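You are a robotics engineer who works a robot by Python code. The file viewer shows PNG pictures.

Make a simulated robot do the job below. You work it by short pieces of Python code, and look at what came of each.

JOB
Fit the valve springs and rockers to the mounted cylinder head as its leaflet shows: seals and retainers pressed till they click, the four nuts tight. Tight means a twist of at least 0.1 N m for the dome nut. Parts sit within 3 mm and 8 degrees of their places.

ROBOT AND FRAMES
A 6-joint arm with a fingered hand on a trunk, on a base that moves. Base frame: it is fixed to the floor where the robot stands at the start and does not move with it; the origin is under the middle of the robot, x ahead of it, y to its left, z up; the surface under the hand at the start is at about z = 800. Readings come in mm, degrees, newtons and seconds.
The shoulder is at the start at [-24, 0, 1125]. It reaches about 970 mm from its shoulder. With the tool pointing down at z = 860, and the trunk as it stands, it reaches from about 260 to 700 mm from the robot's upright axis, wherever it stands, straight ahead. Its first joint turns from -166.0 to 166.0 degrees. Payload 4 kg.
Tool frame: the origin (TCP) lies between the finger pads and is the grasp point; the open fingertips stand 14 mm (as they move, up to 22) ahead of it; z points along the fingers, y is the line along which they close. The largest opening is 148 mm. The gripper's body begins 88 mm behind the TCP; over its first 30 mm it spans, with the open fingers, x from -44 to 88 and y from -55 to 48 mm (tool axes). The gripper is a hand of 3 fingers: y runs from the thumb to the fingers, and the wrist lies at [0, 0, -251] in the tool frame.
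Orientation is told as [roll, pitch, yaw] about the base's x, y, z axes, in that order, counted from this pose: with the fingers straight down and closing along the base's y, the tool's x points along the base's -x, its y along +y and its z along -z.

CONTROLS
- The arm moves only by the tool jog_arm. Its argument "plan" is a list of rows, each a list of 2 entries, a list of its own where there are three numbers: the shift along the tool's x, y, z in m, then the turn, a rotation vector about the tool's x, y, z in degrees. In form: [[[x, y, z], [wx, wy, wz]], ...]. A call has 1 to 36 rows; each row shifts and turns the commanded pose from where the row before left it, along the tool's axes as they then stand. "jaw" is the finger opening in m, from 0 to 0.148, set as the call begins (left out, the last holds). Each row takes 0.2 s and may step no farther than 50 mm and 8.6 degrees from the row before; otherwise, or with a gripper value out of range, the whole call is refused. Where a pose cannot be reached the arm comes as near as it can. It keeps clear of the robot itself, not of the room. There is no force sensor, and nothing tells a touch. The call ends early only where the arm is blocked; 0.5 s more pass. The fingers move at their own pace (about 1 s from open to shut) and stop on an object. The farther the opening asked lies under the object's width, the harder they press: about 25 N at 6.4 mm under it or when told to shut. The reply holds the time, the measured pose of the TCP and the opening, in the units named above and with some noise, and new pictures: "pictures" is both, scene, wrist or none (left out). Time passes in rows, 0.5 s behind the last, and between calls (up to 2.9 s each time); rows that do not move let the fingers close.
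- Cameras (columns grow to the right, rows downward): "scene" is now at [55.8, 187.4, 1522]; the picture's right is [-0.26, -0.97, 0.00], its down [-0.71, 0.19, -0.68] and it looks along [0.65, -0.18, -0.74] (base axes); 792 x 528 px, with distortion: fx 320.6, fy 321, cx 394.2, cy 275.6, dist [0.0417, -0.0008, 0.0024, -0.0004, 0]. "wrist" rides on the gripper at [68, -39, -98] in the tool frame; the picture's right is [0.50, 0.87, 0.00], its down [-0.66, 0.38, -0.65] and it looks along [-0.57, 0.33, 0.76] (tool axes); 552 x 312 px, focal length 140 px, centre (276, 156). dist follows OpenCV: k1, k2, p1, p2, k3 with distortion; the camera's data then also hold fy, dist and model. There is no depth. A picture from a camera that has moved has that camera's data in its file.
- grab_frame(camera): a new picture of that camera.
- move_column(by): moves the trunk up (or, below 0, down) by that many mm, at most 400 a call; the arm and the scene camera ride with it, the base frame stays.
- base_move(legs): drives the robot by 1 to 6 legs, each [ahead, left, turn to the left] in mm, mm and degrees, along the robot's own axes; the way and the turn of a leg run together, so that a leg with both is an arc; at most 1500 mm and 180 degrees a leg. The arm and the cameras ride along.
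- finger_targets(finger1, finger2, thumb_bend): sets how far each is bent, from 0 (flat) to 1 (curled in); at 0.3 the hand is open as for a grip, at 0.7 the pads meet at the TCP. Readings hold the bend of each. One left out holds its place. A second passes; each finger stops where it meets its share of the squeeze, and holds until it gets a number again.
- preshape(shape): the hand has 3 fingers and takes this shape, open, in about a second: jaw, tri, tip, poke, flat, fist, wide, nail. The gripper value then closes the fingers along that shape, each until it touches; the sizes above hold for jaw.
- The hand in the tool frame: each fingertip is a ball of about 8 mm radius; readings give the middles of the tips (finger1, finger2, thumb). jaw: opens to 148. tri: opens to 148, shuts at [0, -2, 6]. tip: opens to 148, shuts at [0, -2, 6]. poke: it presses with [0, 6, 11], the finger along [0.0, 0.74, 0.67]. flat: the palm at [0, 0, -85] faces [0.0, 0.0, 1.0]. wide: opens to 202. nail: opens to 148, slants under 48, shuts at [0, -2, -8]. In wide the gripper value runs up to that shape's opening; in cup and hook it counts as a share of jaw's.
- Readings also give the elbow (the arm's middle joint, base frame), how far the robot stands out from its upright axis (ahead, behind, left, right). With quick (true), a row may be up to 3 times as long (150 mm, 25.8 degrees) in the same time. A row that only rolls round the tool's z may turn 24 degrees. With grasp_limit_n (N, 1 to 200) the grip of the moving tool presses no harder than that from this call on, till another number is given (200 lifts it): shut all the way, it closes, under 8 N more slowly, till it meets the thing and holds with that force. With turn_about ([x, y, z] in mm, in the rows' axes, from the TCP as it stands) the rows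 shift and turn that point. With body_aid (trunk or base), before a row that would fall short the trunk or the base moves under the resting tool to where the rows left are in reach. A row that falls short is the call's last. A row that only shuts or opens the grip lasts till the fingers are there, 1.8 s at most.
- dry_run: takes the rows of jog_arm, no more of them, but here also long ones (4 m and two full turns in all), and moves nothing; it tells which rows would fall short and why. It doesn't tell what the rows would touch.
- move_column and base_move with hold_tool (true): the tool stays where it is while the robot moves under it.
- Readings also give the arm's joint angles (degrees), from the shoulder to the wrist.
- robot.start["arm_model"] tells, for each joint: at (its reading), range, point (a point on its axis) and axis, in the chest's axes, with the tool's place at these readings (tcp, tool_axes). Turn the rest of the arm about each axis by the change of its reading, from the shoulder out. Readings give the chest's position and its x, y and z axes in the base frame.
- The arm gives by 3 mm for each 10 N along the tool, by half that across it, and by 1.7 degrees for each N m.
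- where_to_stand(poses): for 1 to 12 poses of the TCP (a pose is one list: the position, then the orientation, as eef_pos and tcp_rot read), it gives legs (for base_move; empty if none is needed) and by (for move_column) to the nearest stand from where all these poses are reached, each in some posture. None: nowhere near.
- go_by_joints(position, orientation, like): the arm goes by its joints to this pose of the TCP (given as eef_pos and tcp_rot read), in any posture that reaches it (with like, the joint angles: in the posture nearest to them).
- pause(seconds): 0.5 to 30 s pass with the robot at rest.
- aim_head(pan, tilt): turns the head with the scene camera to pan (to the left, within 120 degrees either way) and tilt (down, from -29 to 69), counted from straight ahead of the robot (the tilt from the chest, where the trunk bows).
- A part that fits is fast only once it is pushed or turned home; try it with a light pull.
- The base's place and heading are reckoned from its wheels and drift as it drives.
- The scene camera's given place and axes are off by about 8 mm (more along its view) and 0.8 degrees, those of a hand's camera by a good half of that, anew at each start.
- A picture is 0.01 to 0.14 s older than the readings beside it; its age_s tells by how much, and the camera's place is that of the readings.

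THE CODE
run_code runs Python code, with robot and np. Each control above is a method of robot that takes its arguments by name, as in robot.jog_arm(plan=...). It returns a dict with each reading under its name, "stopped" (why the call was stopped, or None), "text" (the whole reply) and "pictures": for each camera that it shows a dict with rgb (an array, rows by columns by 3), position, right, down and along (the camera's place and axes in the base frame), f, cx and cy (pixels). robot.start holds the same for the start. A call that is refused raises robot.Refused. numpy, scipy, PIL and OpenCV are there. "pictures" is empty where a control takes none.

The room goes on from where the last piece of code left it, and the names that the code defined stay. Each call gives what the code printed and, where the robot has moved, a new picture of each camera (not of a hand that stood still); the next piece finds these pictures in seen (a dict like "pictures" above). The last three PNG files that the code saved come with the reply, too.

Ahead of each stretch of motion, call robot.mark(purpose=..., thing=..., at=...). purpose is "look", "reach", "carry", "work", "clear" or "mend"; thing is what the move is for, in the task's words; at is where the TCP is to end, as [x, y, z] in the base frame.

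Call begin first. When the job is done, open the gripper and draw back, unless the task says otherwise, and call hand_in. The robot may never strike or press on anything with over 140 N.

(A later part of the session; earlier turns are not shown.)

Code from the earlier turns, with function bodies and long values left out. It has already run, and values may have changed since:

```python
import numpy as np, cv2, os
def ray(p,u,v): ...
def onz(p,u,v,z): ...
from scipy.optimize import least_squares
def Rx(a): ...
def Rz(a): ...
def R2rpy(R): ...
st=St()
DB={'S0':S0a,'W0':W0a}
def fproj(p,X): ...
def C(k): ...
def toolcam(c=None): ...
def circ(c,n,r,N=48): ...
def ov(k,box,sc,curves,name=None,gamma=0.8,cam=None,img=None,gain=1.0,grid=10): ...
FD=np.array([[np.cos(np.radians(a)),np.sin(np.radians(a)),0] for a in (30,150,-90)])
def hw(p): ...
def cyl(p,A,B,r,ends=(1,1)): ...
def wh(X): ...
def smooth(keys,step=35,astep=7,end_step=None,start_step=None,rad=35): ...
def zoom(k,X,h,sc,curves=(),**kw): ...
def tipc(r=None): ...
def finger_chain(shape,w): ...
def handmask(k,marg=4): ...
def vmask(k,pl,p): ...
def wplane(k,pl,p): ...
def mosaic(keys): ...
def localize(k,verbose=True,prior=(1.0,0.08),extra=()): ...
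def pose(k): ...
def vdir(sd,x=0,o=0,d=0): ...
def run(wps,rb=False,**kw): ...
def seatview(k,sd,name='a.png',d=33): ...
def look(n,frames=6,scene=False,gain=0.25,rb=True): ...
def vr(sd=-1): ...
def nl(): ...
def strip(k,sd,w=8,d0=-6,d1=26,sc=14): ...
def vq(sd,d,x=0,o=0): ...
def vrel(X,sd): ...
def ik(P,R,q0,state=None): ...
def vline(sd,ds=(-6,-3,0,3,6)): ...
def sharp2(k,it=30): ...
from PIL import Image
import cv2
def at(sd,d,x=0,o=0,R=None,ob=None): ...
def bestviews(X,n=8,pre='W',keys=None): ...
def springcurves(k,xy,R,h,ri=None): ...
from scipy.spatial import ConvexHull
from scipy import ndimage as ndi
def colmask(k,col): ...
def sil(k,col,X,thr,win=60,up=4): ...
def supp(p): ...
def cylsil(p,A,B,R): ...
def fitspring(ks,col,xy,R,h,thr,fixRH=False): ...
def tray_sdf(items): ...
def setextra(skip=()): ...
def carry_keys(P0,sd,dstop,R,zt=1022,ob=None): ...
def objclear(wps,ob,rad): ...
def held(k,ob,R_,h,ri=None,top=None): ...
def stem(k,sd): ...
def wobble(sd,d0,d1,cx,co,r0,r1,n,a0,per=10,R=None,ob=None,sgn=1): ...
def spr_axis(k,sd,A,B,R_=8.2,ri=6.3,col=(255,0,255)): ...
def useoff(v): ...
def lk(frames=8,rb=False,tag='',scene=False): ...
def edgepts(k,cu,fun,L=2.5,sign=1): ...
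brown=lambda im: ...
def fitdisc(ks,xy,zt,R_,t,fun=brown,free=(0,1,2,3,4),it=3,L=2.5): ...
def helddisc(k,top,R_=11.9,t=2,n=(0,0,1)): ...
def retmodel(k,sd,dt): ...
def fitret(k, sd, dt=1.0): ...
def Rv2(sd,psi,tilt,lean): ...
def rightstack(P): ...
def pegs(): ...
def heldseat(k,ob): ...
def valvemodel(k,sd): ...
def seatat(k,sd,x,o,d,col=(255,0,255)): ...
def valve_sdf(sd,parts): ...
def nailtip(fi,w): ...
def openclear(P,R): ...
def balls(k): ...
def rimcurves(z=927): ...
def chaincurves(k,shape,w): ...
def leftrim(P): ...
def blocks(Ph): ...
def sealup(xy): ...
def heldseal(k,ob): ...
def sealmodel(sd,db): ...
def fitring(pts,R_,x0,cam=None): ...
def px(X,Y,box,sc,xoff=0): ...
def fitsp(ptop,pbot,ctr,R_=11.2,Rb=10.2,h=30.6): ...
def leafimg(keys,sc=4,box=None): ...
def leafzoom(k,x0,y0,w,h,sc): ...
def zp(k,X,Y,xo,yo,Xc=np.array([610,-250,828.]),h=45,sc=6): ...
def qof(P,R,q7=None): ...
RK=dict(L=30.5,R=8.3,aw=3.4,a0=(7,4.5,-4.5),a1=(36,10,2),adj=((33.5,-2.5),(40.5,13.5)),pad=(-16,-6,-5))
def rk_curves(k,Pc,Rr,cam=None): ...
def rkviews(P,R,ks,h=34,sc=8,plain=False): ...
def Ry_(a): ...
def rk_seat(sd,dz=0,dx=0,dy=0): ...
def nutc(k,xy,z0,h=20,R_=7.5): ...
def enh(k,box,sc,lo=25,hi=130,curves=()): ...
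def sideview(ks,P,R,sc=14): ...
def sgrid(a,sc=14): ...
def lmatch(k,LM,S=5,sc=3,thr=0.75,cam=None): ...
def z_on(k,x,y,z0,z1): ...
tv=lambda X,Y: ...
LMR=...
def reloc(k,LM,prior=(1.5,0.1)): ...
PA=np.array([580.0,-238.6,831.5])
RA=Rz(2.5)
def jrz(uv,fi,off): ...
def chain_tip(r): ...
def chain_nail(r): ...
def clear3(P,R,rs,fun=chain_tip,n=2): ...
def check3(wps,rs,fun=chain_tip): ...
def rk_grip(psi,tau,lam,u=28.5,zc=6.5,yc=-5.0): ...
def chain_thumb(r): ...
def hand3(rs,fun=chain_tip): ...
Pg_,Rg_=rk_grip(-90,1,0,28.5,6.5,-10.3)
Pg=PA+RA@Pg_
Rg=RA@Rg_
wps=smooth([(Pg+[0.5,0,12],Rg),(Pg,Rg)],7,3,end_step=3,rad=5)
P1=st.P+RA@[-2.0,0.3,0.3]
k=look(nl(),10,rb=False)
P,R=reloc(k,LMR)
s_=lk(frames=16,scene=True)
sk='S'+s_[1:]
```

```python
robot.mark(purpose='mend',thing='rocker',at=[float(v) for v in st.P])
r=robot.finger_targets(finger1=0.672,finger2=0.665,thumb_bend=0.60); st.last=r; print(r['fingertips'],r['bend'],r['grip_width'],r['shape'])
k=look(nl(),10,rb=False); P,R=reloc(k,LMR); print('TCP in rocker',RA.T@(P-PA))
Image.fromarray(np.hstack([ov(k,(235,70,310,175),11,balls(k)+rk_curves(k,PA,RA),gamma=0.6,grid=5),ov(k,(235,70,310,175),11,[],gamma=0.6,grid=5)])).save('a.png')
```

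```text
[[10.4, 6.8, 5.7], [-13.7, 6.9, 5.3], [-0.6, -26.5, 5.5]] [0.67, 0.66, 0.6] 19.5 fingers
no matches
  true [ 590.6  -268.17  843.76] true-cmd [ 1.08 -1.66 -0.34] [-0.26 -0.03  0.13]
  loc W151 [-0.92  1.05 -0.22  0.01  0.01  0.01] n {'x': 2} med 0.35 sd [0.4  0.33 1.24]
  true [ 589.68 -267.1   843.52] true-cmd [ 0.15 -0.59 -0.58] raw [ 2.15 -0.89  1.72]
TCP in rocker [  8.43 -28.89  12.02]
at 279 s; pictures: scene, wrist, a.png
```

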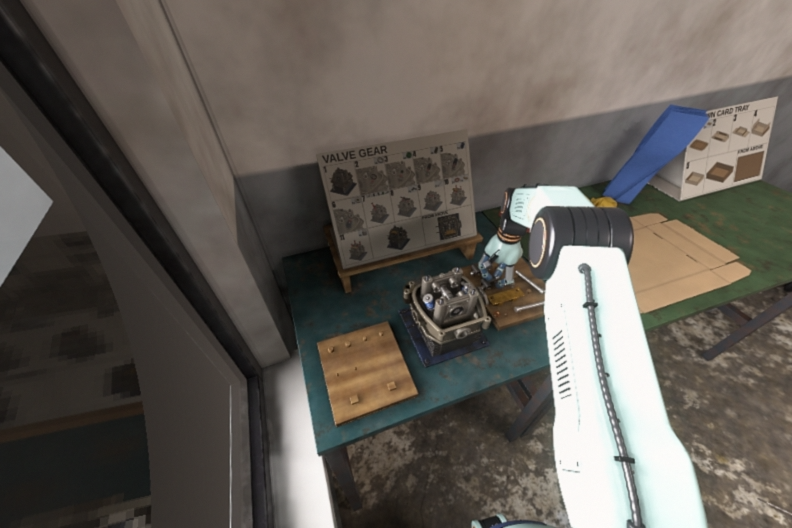

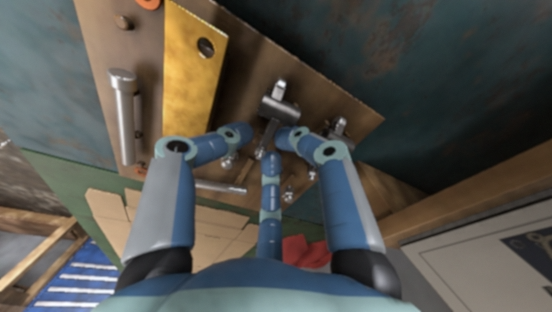

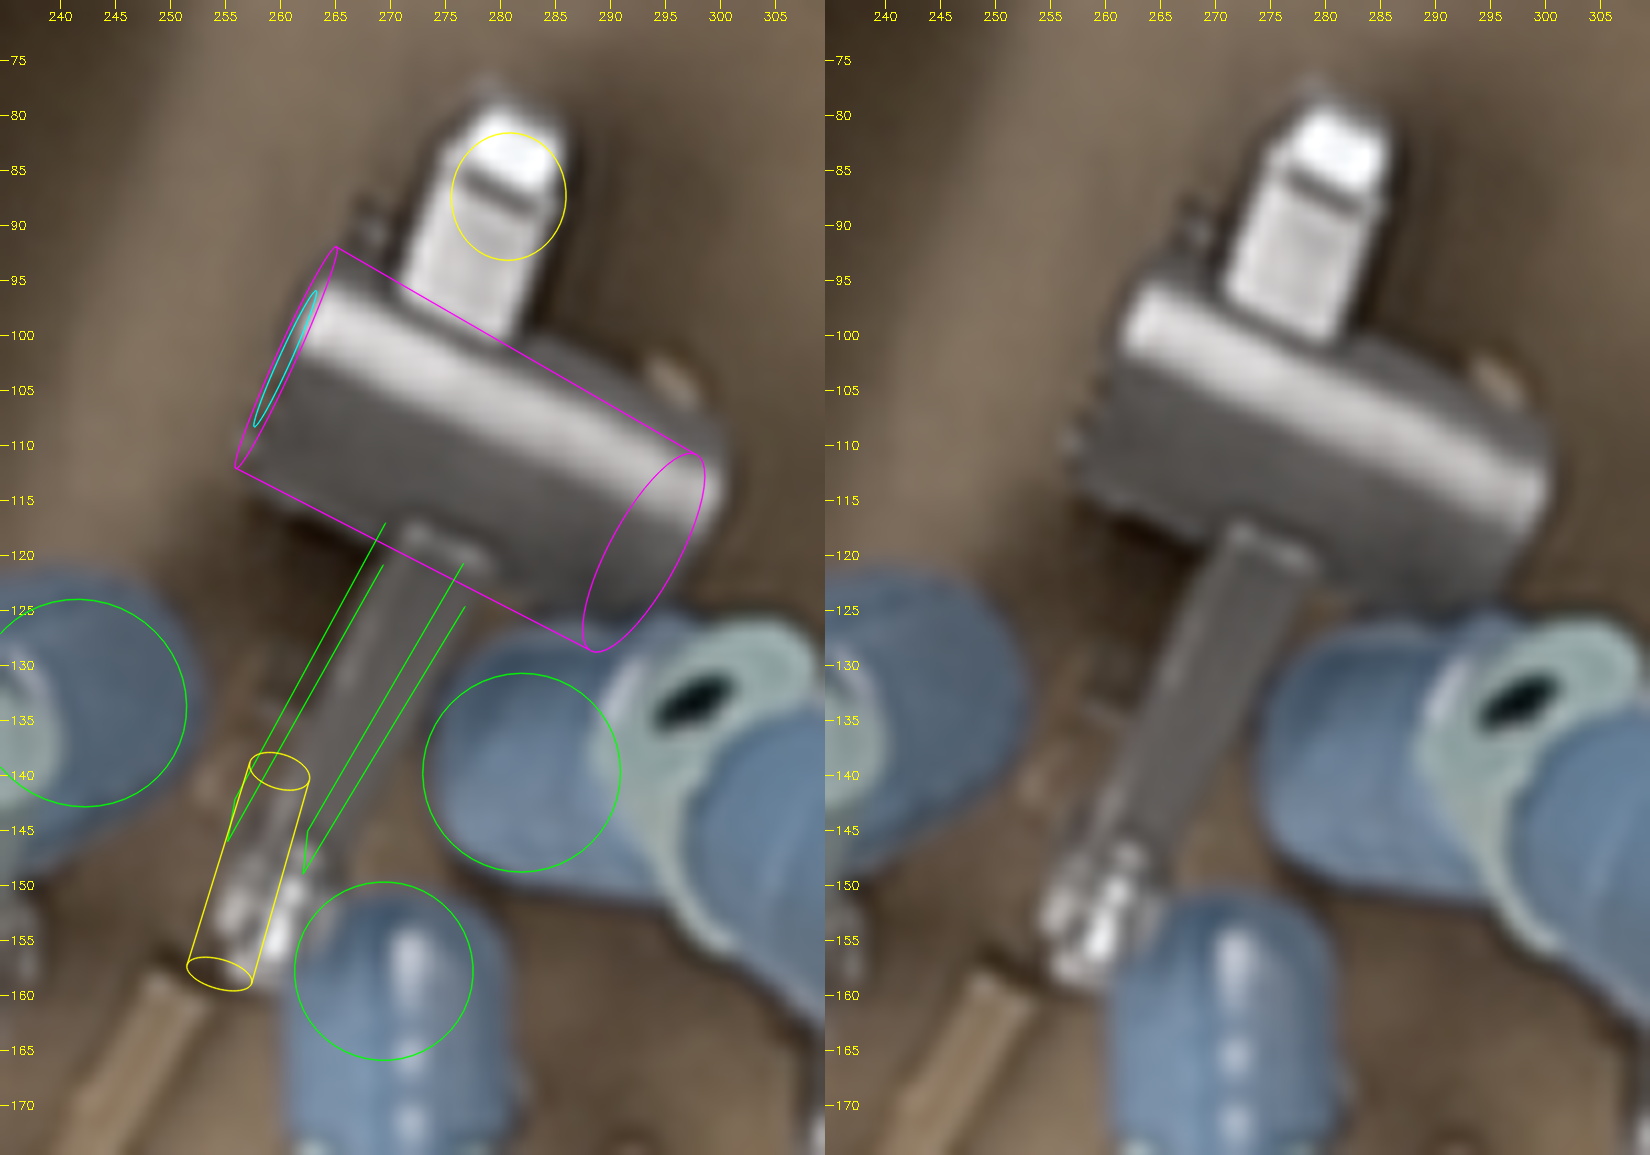

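```python
robot.mark(purpose='reach',thing='rocker',at=[float(v) for v in st.P+[0,0,2]])
r=run([(st.P+[0,0,2.2],Rg,50)],grasp_limit_n=6)
r=robot.finger_targets(thumb_bend=0.635); st.last=r; print(r['fingertips'],r['bend'])
k=look(nl(),6,rb=False); P,R=reloc(k,LMR); print('TCP in rocker',RA.T@(P-PA)); ka=k
r=run([(st.P,Rg,50)],hold=2,jaw=0.0,grasp_limit_n=6)
k=look(nl(),8,rb=False); P,R=reloc(k,LMR); print('TCP in rocker',RA.T@(P-PA))
Image.fromarray(np.hstack([ov(kk,(235,70,310,175),11,balls(kk),gamma=0.6,grid=5) for kk in (ka,k)])).save('a.png')
```

```text
t 280.1 pos [589.9, -268.8, 844.5] rot [0.0, 0.7, -87.4] w 19.9 stop None | err [ 0.37 -2.29 -1.8 ] aerr [-0.3  -0.01  0.1 ] | q [23.9, 59.0, 0.0, 55.5, 4.4, 58.9, -28.7]
  tips [[10.4, 6.8, 5.7], [-14.2, 7.6, 5.8], [-0.6, -26.5, 5.5]] [0.67, 0.66, 0.6]
[[10.4, 6.8, 5.7], [-14.2, 7.6, 5.8], [0.5, -22.3, 6.4]] [0.67, 0.66, 0.62]
no matches
  true [ 589.08 -267.75  846.04] true-cmd [-0.45 -1.24 -0.26] [-0.26  0.01  0.17]
  loc W152 [-0.41  1.    0.32  0.01  0.01 -0.04] n {'x': 4} med 0.46 sd [0.26 0.23 0.44]
  true [ 588.61 -266.76  846.34] true-cmd [-0.92 -0.24  0.04] raw [ 1.08 -0.54  2.34]
TCP in rocker [  7.37 -28.5   14.84]
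t 282.1 pos [589.9, -268.7, 844.7] rot [0.0, 0.7, -87.4] w 8.6 stop None | err [ 0.37 -2.19 -1.6 ] aerr [-0.3  -0.01  0.1 ] | q [23.9, 59.0, 0.0, 55.5, 4.4, 59.0, -28.7]
  tips [[4.9, 3.1, 6.0], [-7.9, 5.0, 6.0], [-0.1, -16.1, 6.1]] [0.71, 0.69, 0.65]
no matches
  true [ 589.13 -267.74  846.02] true-cmd [-0.39 -1.23 -0.28] [-0.25  0.03  0.16]
  loc W153 [-0.45  1.09  0.44  0.01  0.01 -0.03] n {'x': 3} med 0.83 sd [0.3  0.27 0.84]
  true [ 588.63 -266.64  846.44] true-cmd [-0.9  -0.13  0.14] raw [ 1.1  -0.43  2.44]
TCP in rocker [  7.39 -28.39  14.94]
at 282 s; pictures: scene, wrist, a.png
```

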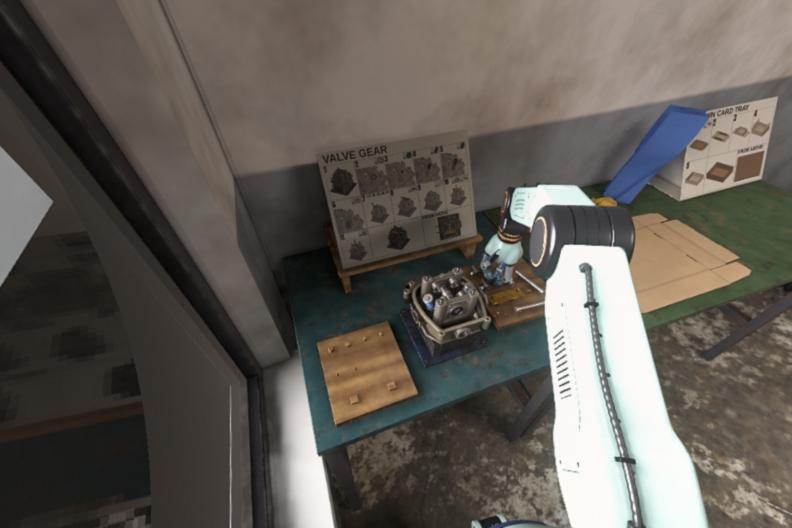

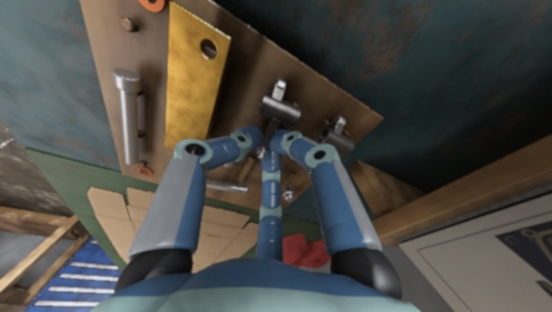

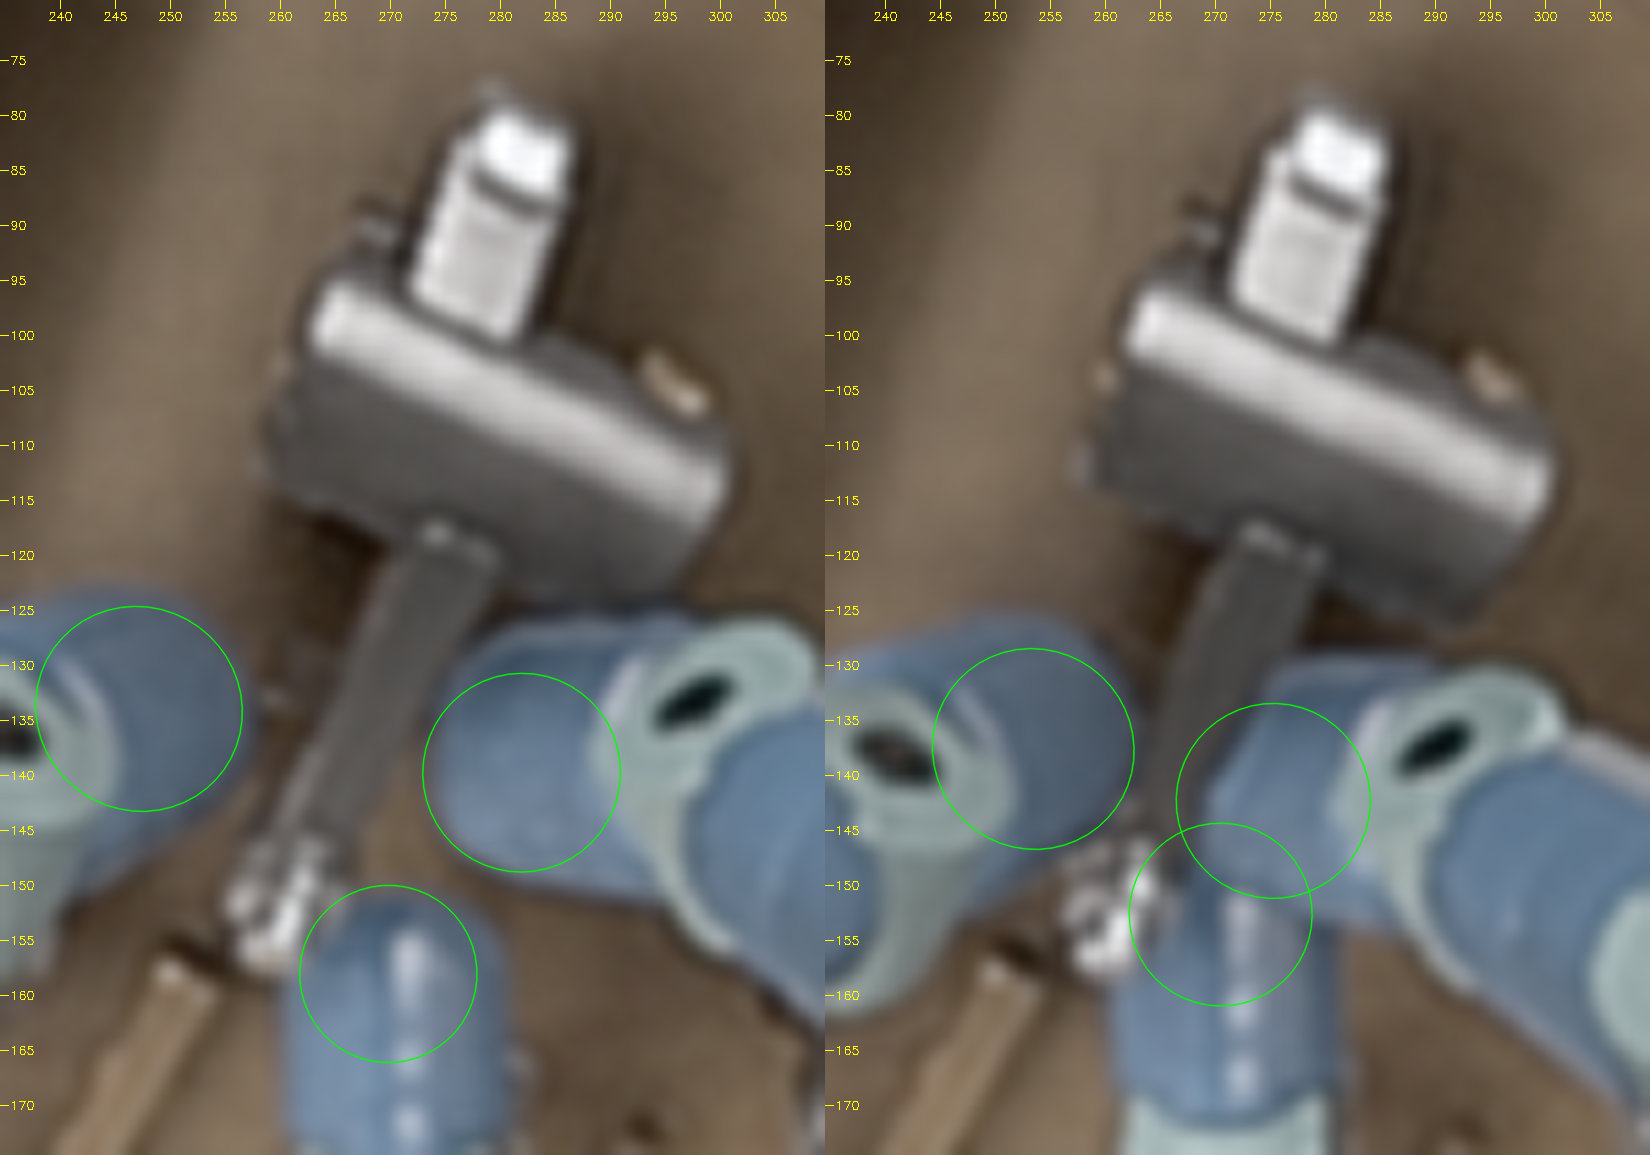

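```python
robot.mark(purpose='carry',thing='rocker',at=[float(v) for v in hw([7,-51,972])])
ka=k
r=run([(st.P,Rg,50)]*2+[(st.P+[0,0,z],Rg,50) for z in (4,10,18)],jaw=0.0,grasp_limit_n=16)
k=look(nl(),8,rb=False); P,R=reloc(k,LMR)
Image.fromarray(np.hstack([ov(kk,(235,70,310,175),11,balls(kk),gamma=0.6,grid=5) for kk in (ka,k)])).save('a.png')
```

```text
t 283.5 pos [588.9, -268.3, 864.8] rot [0.1, 0.7, -87.4] w 8.7 stop None | err [-0.63 -1.79  0.5 ] aerr [-0.3  -0.11  0.1 ] | q [24.0, 57.0, 0.0, 56.3, 4.3, 60.1, -28.6]
  tips [[3.4, 1.7, 4.6], [-7.2, 3.9, 4.6], [-0.1, -15.3, 4.5]] [0.71, 0.7, 0.65]
no matches
  true [ 588.9  -267.04  865.66] true-cmd [-0.62 -0.53  1.36] [-0.23 -0.06  0.25]
  loc W154 [-1.07  0.73 -0.23  0.01  0.01 -0.02] n {'x': 3} med 0.77 sd [0.34 0.31 0.96]
  true [ 587.78 -266.3   865.41] true-cmd [-1.74  0.21  1.12] raw [ 0.26 -0.09  3.42]
at 283 s; pictures: scene, wrist, a.png
```

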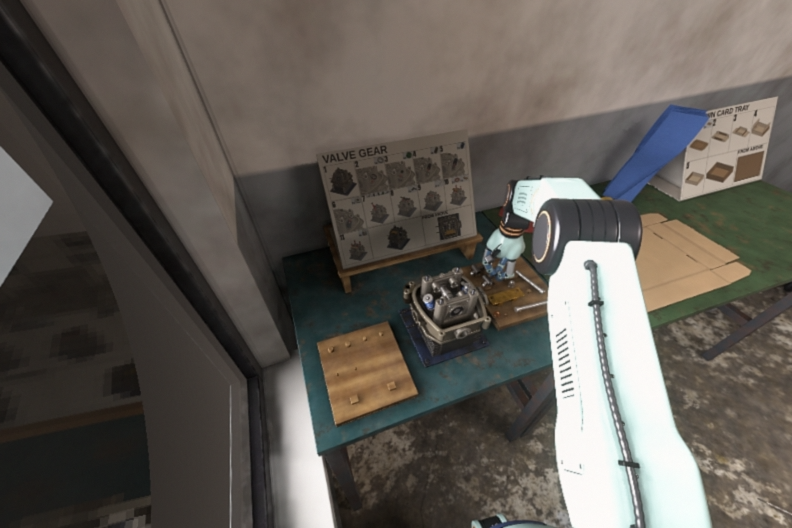

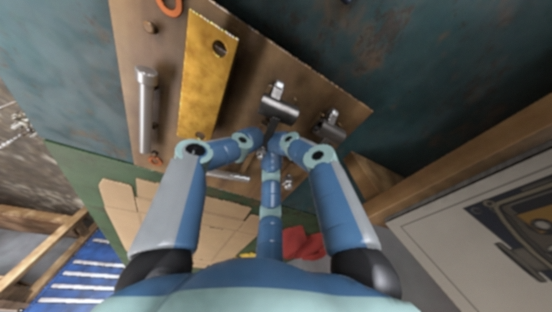

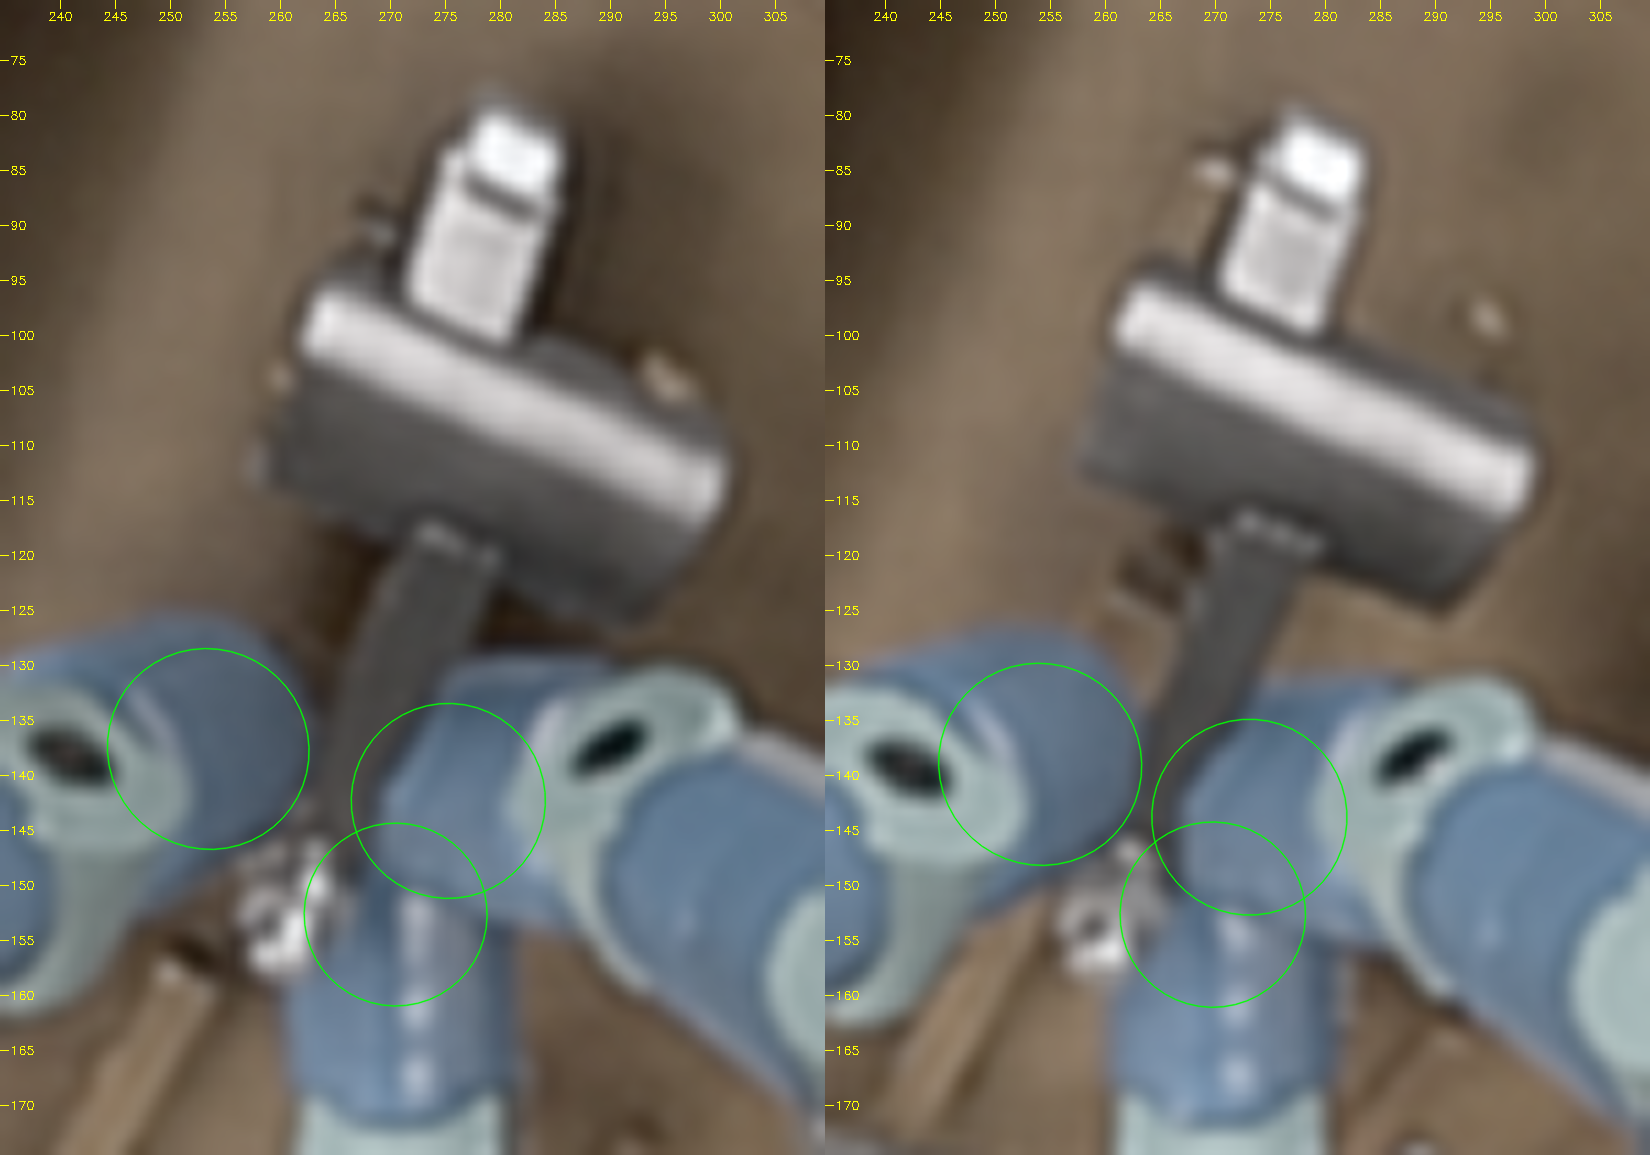

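```python
ka=k
r=robot.pause(seconds=1.0); st.last=r; print(r['fingertips'],r['bend'],r['grip_width'],r['time_s'])
k=look(nl(),8,rb=False)
Image.fromarray(np.hstack([ov(kk,(235,70,310,175),11,balls(kk),gamma=0.6,grid=5) for kk in (ka,k)])).save('a.png')
```

```text
[[3.4, 1.7, 4.6], [-7.2, 3.9, 4.6], [-0.1, -15.3, 4.5]] [0.71, 0.7, 0.65] 8.7 284.5
no matches
  true [ 589.03 -267.1   865.21] true-cmd [-0.5  -0.59  0.91] [-0.21 -0.02  0.26]
at 284 s; pictures: scene, wrist, a.png
```

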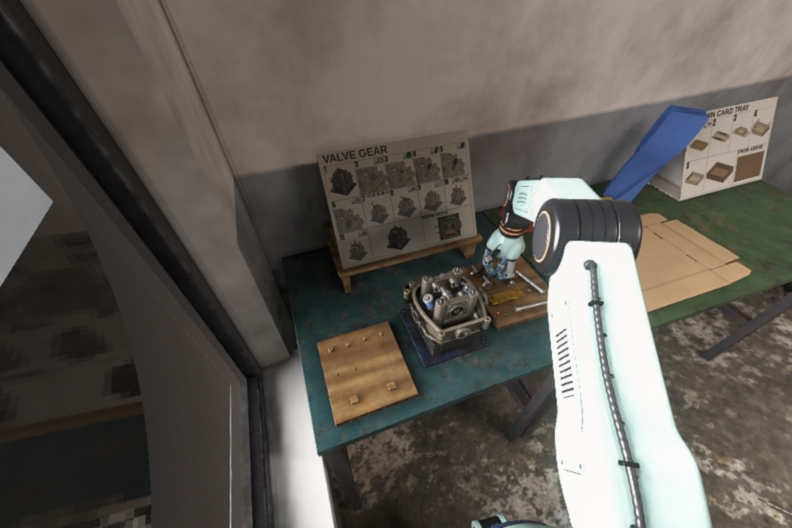

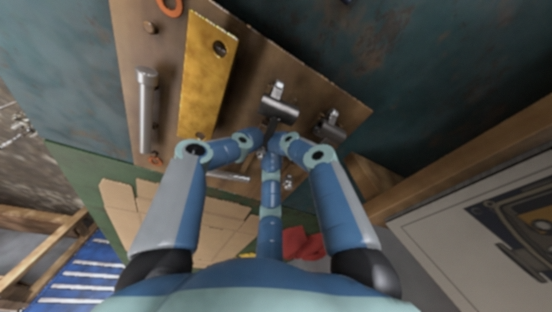

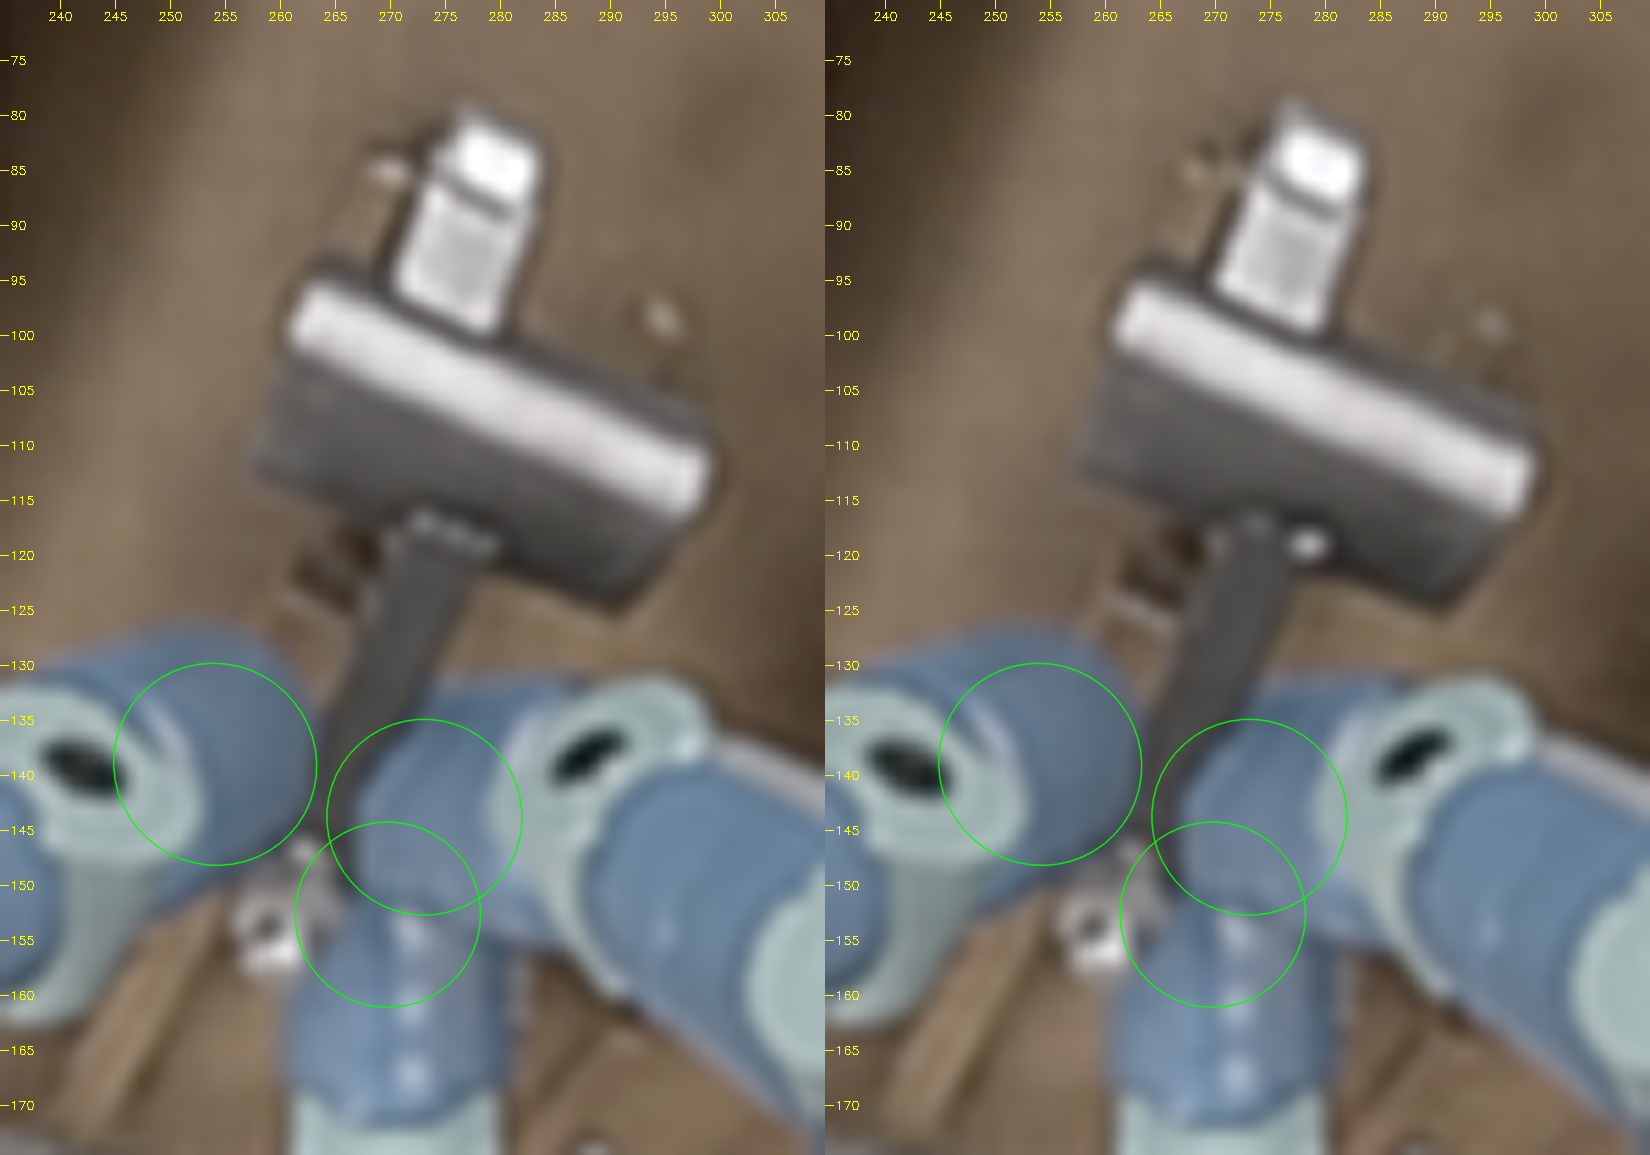

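```python
def hull_pts(cam,A,B,R_,n=60):
    ax=(B-A)/np.linalg.norm(B-A); q=np.vstack([fproj(cam,circ(A,ax,R_,90)),fproj(cam,circ(B,ax,R_,90))]); h=q[ConvexHull(q).vertices]; h=np.vstack([h,h[:1]])
    s=np.r_[0,np.cumsum(np.linalg.norm(np.diff(h,axis=0),axis=1))]; u=np.linspace(0,s[-1],n,endpoint=False)
    P_=np.c_[np.interp(u,s,h[:,0]),np.interp(u,s,h[:,1])]; t=np.c_[np.interp((u+.5)%s[-1],s,h[:,0]),np.interp((u+.5)%s[-1],s,h[:,1])]-np.c_[np.interp((u-.5)%s[-1],s,h[:,0]),np.interp((u-.5)%s[-1],s,h[:,1])]
    nn=np.c_[t[:,1],-t[:,0]]; nn/=np.linalg.norm(nn,axis=1)[:,None]; nn*=np.sign(((P_-P_.mean(0))*nn).sum(1))[:,None]; return P_,nn,q
def find_edges(k,P_,nn,fun,L=2.0):
    im=fun(DB[k]['f32']/255.); s=np.linspace(-L,L,41); E=[];G=[]
    for a,b in zip(P_,nn):
        pr=ndi.map_coordinates(im,[a[1]+s*b[1],a[0]+s*b[0]],order=3,mode='nearest'); g=np.gradient(pr,s); i=np.argmax(g); E.append(a+s[i]*b); G.append(g[i] if 0<i<40 else 0)
    return np.array(E),np.array(G)
def fithub(k,cam,par,v0,fun=brown,prior=None,it=3,skip=None,gmin=0.25):
    """par(v)->(A,B,R)"""
    v=np.array(v0,float)
    for j in range(it):
        P_,nn,_=hull_pts(cam,*par(v)); E,G=find_edges(k,P_,nn,fun,2.5 if j==0 else 1.5); ok=G>gmin*np.percentile(G,75)
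        if skip is not None: ok&=~skip(P_)
        def f(u):
            q=hull_pts(cam,*par(u),n=4)[2]; res=(q@nn[ok].T).max(0)-(E[ok]*nn[ok]).sum(1)
            return np.r_[res/0.3,prior(u) if prior else []]
        o=least_squares(f,v,loss='soft_l1'); v=o.x
    print(k,v.round(2),'n',ok.sum(),'med',(np.median(abs(o.fun))*0.3).round(2)); return v,E[ok]
def par_tray(z):
    return lambda v:(np.r_[v[:2],z]-Rz(v[2])[:,0]*v[3]/2,np.r_[v[:2],z]+Rz(v[2])[:,0]*v[3]/2,v[4])
for kk in ['W145','W146','W148','W152','W153']:
    v,E=fithub(kk,C(kk),par_tray(833.),[580,-238,3 if kk<'W149' else 6,30.5,8.3])
a=ov('W153',(235,70,310,175),11,cyl(C('W153'),*par_tray(833.)(v)),gamma=0.6,grid=5)
for e in E: cv2.circle(a,tuple(int(t) for t in (e-[235,70]+.5)*11),2,(0,255,0),-1)
Image.fromarray(a).save('a.png')
```

```text
W145 [ 580.09 -238.91    7.99   30.14    9.1 ] n 48 med 0.6
W146 [ 580.39 -238.05   11.75   31.24    8.04] n 35 med 0.48
W148 [ 580.14 -238.59   -0.96   30.51    9.45] n 39 med 0.19
W152 [ 580.76 -237.96   10.46   31.72    7.98] n 33 med 0.46
W153 [ 580.6  -237.85   12.49   32.1     7.77] n 33 med 0.55
at 284 s; pictures: a.png
```

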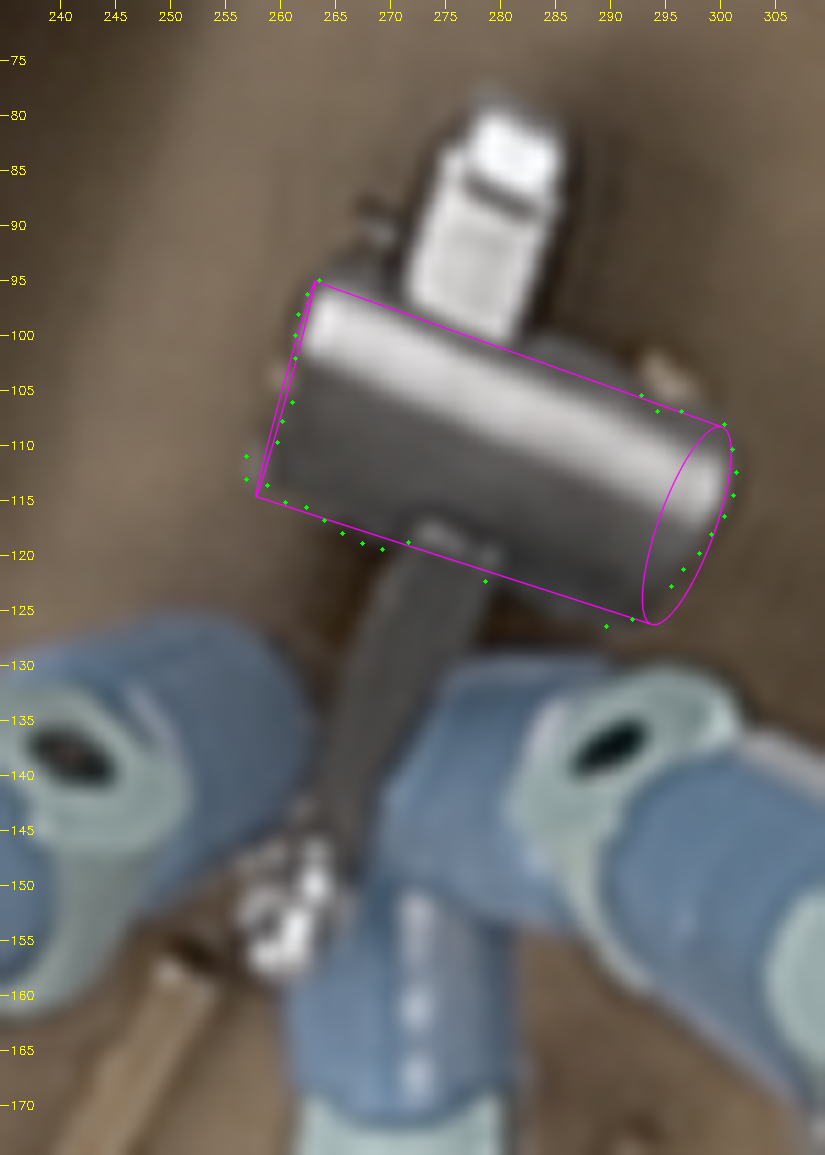

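```python
def sdist(q,pts):
    h=ConvexHull(q); return (pts@h.equations[:,:2].T+h.equations[:,2]).max(1)
def cylq(cam,A,B,R_):
    ax=(B-A)/np.linalg.norm(B-A); return np.vstack([fproj(cam,circ(A,ax,R_,120)),fproj(cam,circ(B,ax,R_,120))])
def fitcyl(cam,pts,par,v0,prior=None):
    pts=np.array(pts); o=least_squares(lambda v:np.r_[sdist(cylq(cam,*par(v)),pts)/0.3,prior(v) if prior else []],v0,jac='3-point',loss='soft_l1')
    print(o.x.round(2),(o.fun*0.3).round(1)); return o.x
bx=(235,70)
q153=[px(*p,bx,11) for p in [(300,335),(283,410),(268,470),(300,505),(360,530),(520,590),(610,620),(680,560),(715,510),(728,470),(715,425),(370,265),(570,335),(640,365),(690,395)]]
q155=[px(*p,bx,11,825) for p in [(1112,335),(1095,410),(1080,455),(1120,492),(1180,520),(1360,590),(1425,613),(1490,550),(1525,500),(1535,465),(1520,415),(1190,262),(1380,335),(1450,370),(1495,395)]]
v=fitcyl(C('W153'),q153,par_tray(833.),[580,-238,6,30.5,8.3])
L_,R_h=v[3],v[4]
P,R=pose('W153'); c0=R.T@(np.r_[v[:2],833]-P); a0=R.T@Rz(v[2])[:,0]; print('in tool',c0,a0)
def par_tool(L_,R_h):
    def f(v):
        a=np.array([v[3],1,v[4]]); a/=np.linalg.norm(a); return v[:3]-a*L_/2,v[:3]+a*L_/2,R_h
    return f
for pts in (q153,q155):
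    v=fitcyl(toolcam(),pts,par_tool(L_,R_h),np.r_[c0,a0[0],a0[2]],prior=lambda v:[v[4]/0.08])
```

```text
[ 579.94 -236.96   10.47   30.04    8.89] [ 0.5 -0.1 -0.2 -0.3  0.   0.2  0.  -0.6  0.5  0.6 -1.  -0.4  0.6  0.4 -0.4]
in tool [29.87 -7.3  13.84] [0.14 0.99 0.  ]
[29.66 -7.06 14.41  0.12  0.03] [ 0.4 -0.2 -0.2 -0.3  0.   0.3  0.1 -0.8  0.3  0.5 -1.  -0.3  0.7  0.6 -0.2  0.1]
[28.32 -7.32 18.23  0.07  0.09] [ 0.2 -0.4  0.1 -0.3  0.1  0.1 -0.1 -0.6  0.5  0.6 -0.6 -0.6  0.5  0.2 -0.2  0.3]
at 284 s; pictures: none, as the robot has not moved
```

```python
def stripe(k,p0,p1,half=4,n=14):
    g=DB[k]['f32'].mean(2); p0=np.array(p0,float); p1=np.array(p1,float); d=(p1-p0)/np.linalg.norm(p1-p0); nn=np.array([-d[1],d[0]]); s=np.linspace(-half,half,41); out=[]
    for t in np.linspace(0,1,n):
        a=p0+(p1-p0)*t; pr=ndi.map_coordinates(g,[a[1]+s*nn[1],a[0]+s*nn[0]],order=3); w=np.maximum(pr-(pr.max()+pr.min())/2,0); out.append(a+nn*(w@s)/w.sum())
    out=np.array(out); m=out.mean(0); e=np.linalg.svd(out-m)[2][0]; e*=np.sign(e@d); return m+e*((out[0]-m)@e),m+e*((out[-1]-m)@e)
for kk,p0,p1 in [('W145',(270,101),(290,112)),('W146',(272,95),(296,109.5)),('W148',(265,99),(295,114)),('W153',(265,98.5),(296,113)),('W155',(264,98.5),(295,112.3))]:
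    a,b=stripe(kk,p0,p1); z=839 if kk!='W155' else 839+15; D=onz(C(kk),*b,z)-onz(C(kk),*a,z); print(kk,a,b,'yaw',np.degrees(np.arctan2(D[1],D[0])).round(2))
# arm's direction
for kk,pts,z in [('W153',[(274.7,119.5),(259.5,155)],(841,849)),('W148',[(272.7,120),(255,155.5)],(841,849))]:
    A_=onz(C(kk),*pts[0],z[0]); B_=onz(C(kk),*pts[1],z[1]); D=B_-A_; print(kk,A_,B_,np.degrees(np.arctan2(D[0],-D[1])))
```

```text
W145 [270.   101.01] [289.75 112.45] yaw 2.28
W146 [271.84  95.26] [295.87 109.72] yaw 3.59
W148 [265.09  98.82] [294.62 114.76] yaw 3.48
W153 [264.76  99.02] [296.1  112.78] yaw 8.14
W155 [263.91  98.71] [294.98 112.34] yaw 8.25
W153 [ 579.23 -242.64  841.  ] [ 583.55 -275.58  849.  ] 7.48265746348886
W148 [ 578.97 -243.74  841.  ] [ 581.15 -276.77  849.  ] 3.792344829145951
at 284 s; pictures: none, as the robot has not moved
```

```python
RK.update(L=30.3,R=8.7,adj=((33.5,-2.5),(39.3,16.5)),pad=(-17,-5.5,-6),a0=(7,8.3,2),a1=(34,9.5,3.5))
def rk_frame(c,a,uv_adj,ref=(39.0,16.3)):
    a=np.array(a,float); a/=np.linalg.norm(a); o,r_=ray(toolcam(),*uv_adj); t=np.linspace(60,170,2201); X=o+t[:,None]*r_; D=np.linalg.norm(X-c,axis=1)
    i=np.where((D[:-1]-np.hypot(*ref))*(D[1:]-np.hypot(*ref))<0)[0]; print('adj cands',X[i].round(1)); Xa=X[i[0]] if len(i) else X[np.argmin(D)]
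    e=Xa-c; print('off-plane',e@a); e-=a*(e@a); e/=np.linalg.norm(e); ref_=np.array([0,-ref[0],ref[1]])/np.hypot(*ref)
    return np.c_[a,e,np.cross(a,e)]@np.c_[[1,0,0],ref_,np.cross([1,0,0],ref_)].T
P,R=pose('W153'); print('adj W153',Rz(8).T@(onz(C('W153'),259.7,155,849.3)-[579.9,-237.3,833]))
for ref in [(38.4,16.3)]:
    F=rk_frame(np.array([29.7,-7.1,14.0]),[0.092,1,0.0],(259.7,155),ref); print(F)
    cR=np.array([28.5,-7.2,17.9]); FR=rk_frame(cR,[0.088,1,0.03],(259.2,155),ref); print(FR)
P,R=pose('W155')
a=ov('W155',(235,70,310,175),11,rk_curves('W155',P+R@cR,R@FR),gamma=0.6,grid=5)
P,R=pose('W153')
b=ov('W153',(235,70,310,175),11,rk_curves('W153',P+R@[29.7,-7.1,14.0],R@F),gamma=0.6,grid=5)
Image.fromarray(np.hstack([b,a])).save('a.png')
```

```text
adj W153 [ -1.61 -38.1   16.3 ]
adj cands [[  5.4 -10.3 -19.8]
 [ -8.4  -5.4  -2.9]]
off-plane -5.417905364944056
[[ 0.09  0.85  0.52]
 [ 1.   -0.08 -0.05]
 [ 0.    0.53 -0.85]]
adj cands []
off-plane -3.851548928196677
[[ 0.09  0.96  0.28]
 [ 1.   -0.09  0.  ]
 [ 0.03  0.28 -0.96]]
at 284 s; pictures: a.png
```

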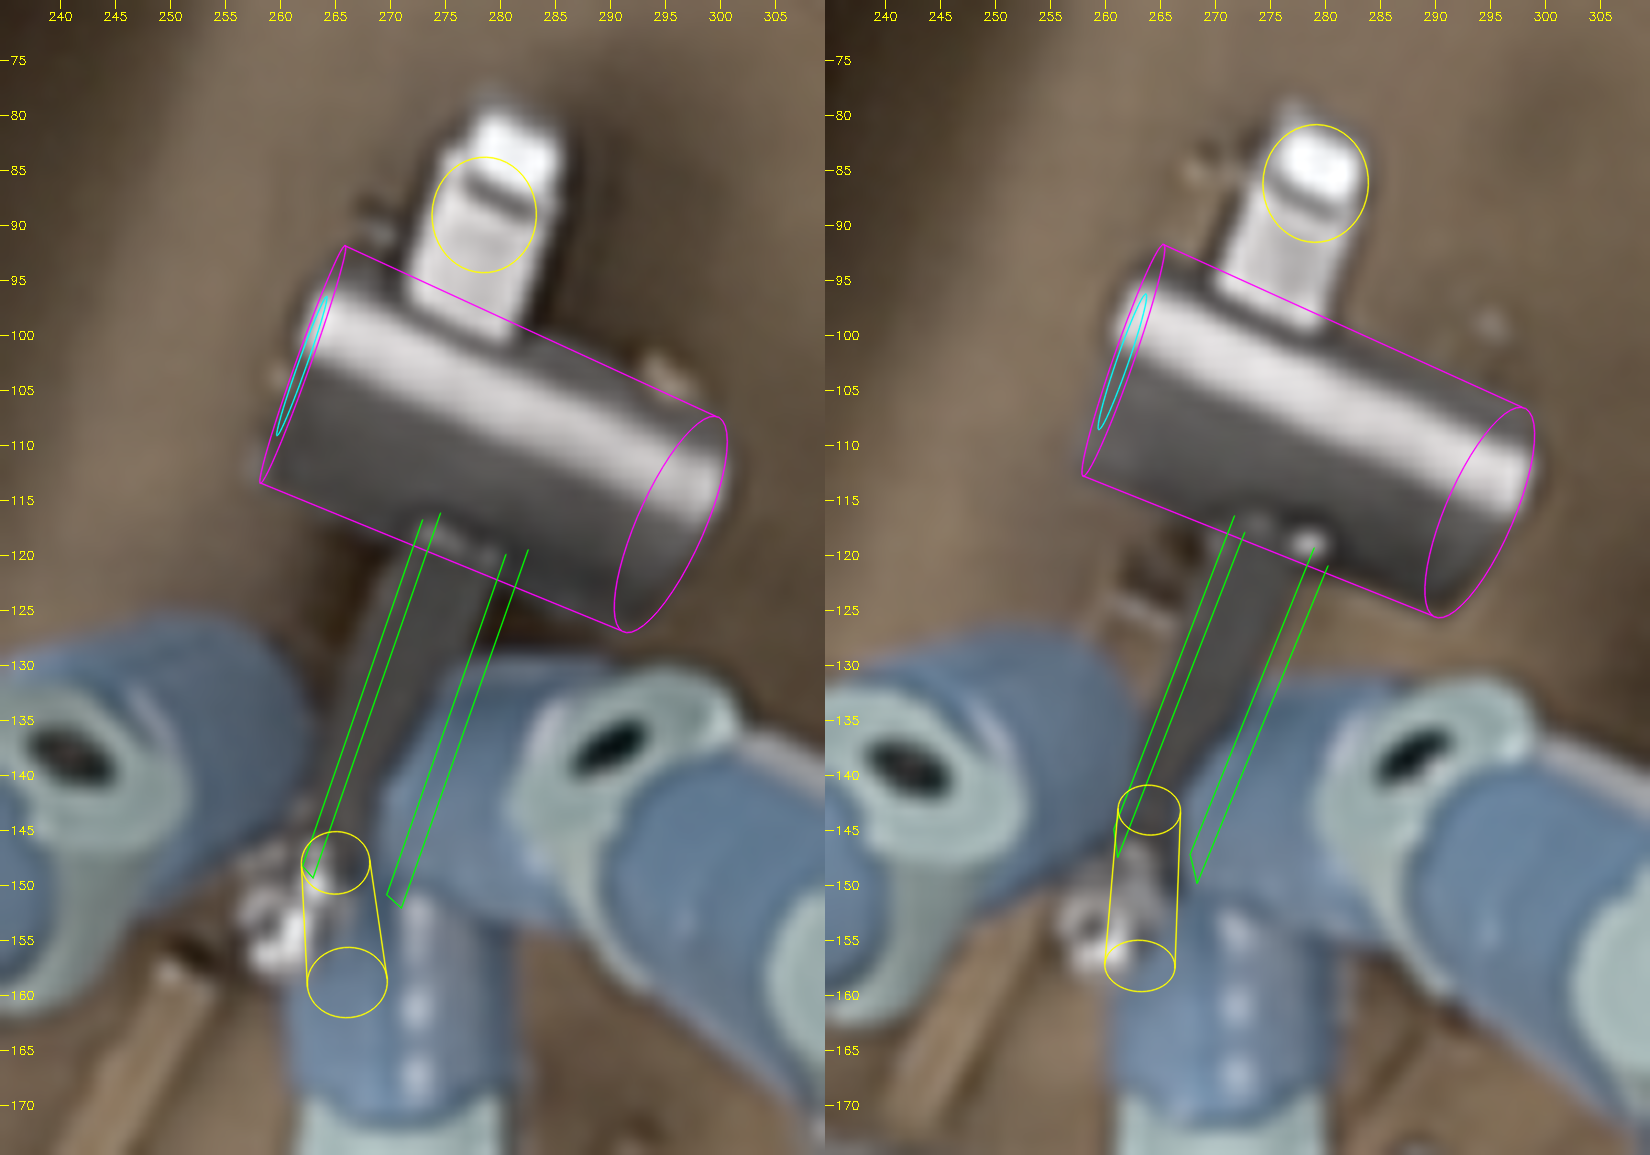

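```python
def onplane(uv,c,a,x,cam=None):
    o,r_=ray(cam or toolcam(),*uv); a=np.array(a)/np.linalg.norm(a); return o+r_*((c-o)@a+x)/(r_@a)
for nm,c,a,pts in [('153',np.array([29.7,-7.1,14.0]),[0.092,1,0.0],[((279.3,121),3.4),((275.3,130),3.4),((259.3,154.5),0),((281.3,83.5),-5.5)]),('155',cR,[0.088,1,0.03],[((277.7,121),3.4),((273.3,131),3.4),((258.8,154.5),0),((279.3,84),-5.5)])]:
    print(nm,[(onplane(p,c,a,x)-c).round(1) for p,x in pts])
def mkF(a,pitch):
    a=np.array(a,float); a/=np.linalg.norm(a); z=np.array([0,0,-1.]); z-=a*(z@a); z/=np.linalg.norm(z); return np.c_[a,np.cross(z,a),z]@Rx(-pitch)
RK.update(adj=((33.5,-2.5),(40.3,13.5)),a0=(7,6.5,0),a1=(34,8.5,2.5))
FR=mkF([0.088,1,0.03],6); F=mkF([0.092,1,0],-1)
P,R=pose('W155')
a=ov('W155',(235,70,310,175),11,rk_curves('W155',P+R@cR,R@FR),gamma=0.6,grid=5)
P,R=pose('W153')
b=ov('W153',(235,70,310,175),11,rk_curves('W153',P+R@[29.7,-7.1,14.0],R@F),gamma=0.6,grid=5)
Image.fromarray(np.hstack([b,a])).save('a.png')
def rk_at(sd,dz,dx=0,dy=0,roll=0,pitch=0):
    Ps,Rs=rk_seat(sd,dz,dx,dy); R=Rs@Ry_(roll)@Rx(-pitch)@FR.T; return (Ps-R@cR,R,50)
for dz in (0,3,6,20):
    P,R,_=rk_at(-1,dz); print(dz,wh(P),R2rpy(R),clear3(P,R,(5,8,15.3),n=3),clear3(P,R,(13,13,19),n=2))
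```

```text
153 [array([-6.8,  4. , -3.4]), array([-15.1,   4.8,  -5.2]), array([-46.7,   4.3,  -5.9]), array([16., -7., 12.])]
155 [array([-8.3,  4.2, -2.5]), array([-18. ,   5.1,  -4.5]), array([-47. ,   4.4,  -8.3]), array([14.9, -7.3, 14.2])]
0 [  4.14 -53.55 970.9 ] [  1.18   6.13 -90.23] [(2.6, 'tower', 'f2l2'), (3.9, 'R', 'f0l2'), (6.4, 'stud', 'f2l1')] [(-0.1, 'tower', 'f2l2'), (4.6, 'stud', 'f2l1')]
3 [  4.14 -53.55 973.9 ] [  1.18   6.13 -90.23] [(4.1, 'tower', 'f2l2'), (6.8, 'R', 'f0l2'), (7.4, 'stud', 'f0l1')] [(1.1, 'tower', 'f2l2'), (5.7, 'stud', 'f2l2')]
6 [  4.14 -53.55 976.9 ] [  1.18   6.13 -90.23] [(5.4, 'tower', 'f2l2'), (8.7, 'stud', 'f0l2'), (9.7, 'R', 'f0l2')] [(2.5, 'tower', 'f2l2'), (6.9, 'stud', 'f2l2')]
20 [  4.14 -53.55 990.9 ] [  1.18   6.13 -90.23] [(12.4, 'tower', 'f2l2'), (15.6, 'stud', 'f2l2'), (18.1, 'wall', 'f2l2')] [(9.5, 'tower', 'f2l2'), (12.7, 'stud', 'f2l2')]
at 284 s; pictures: a.png
```

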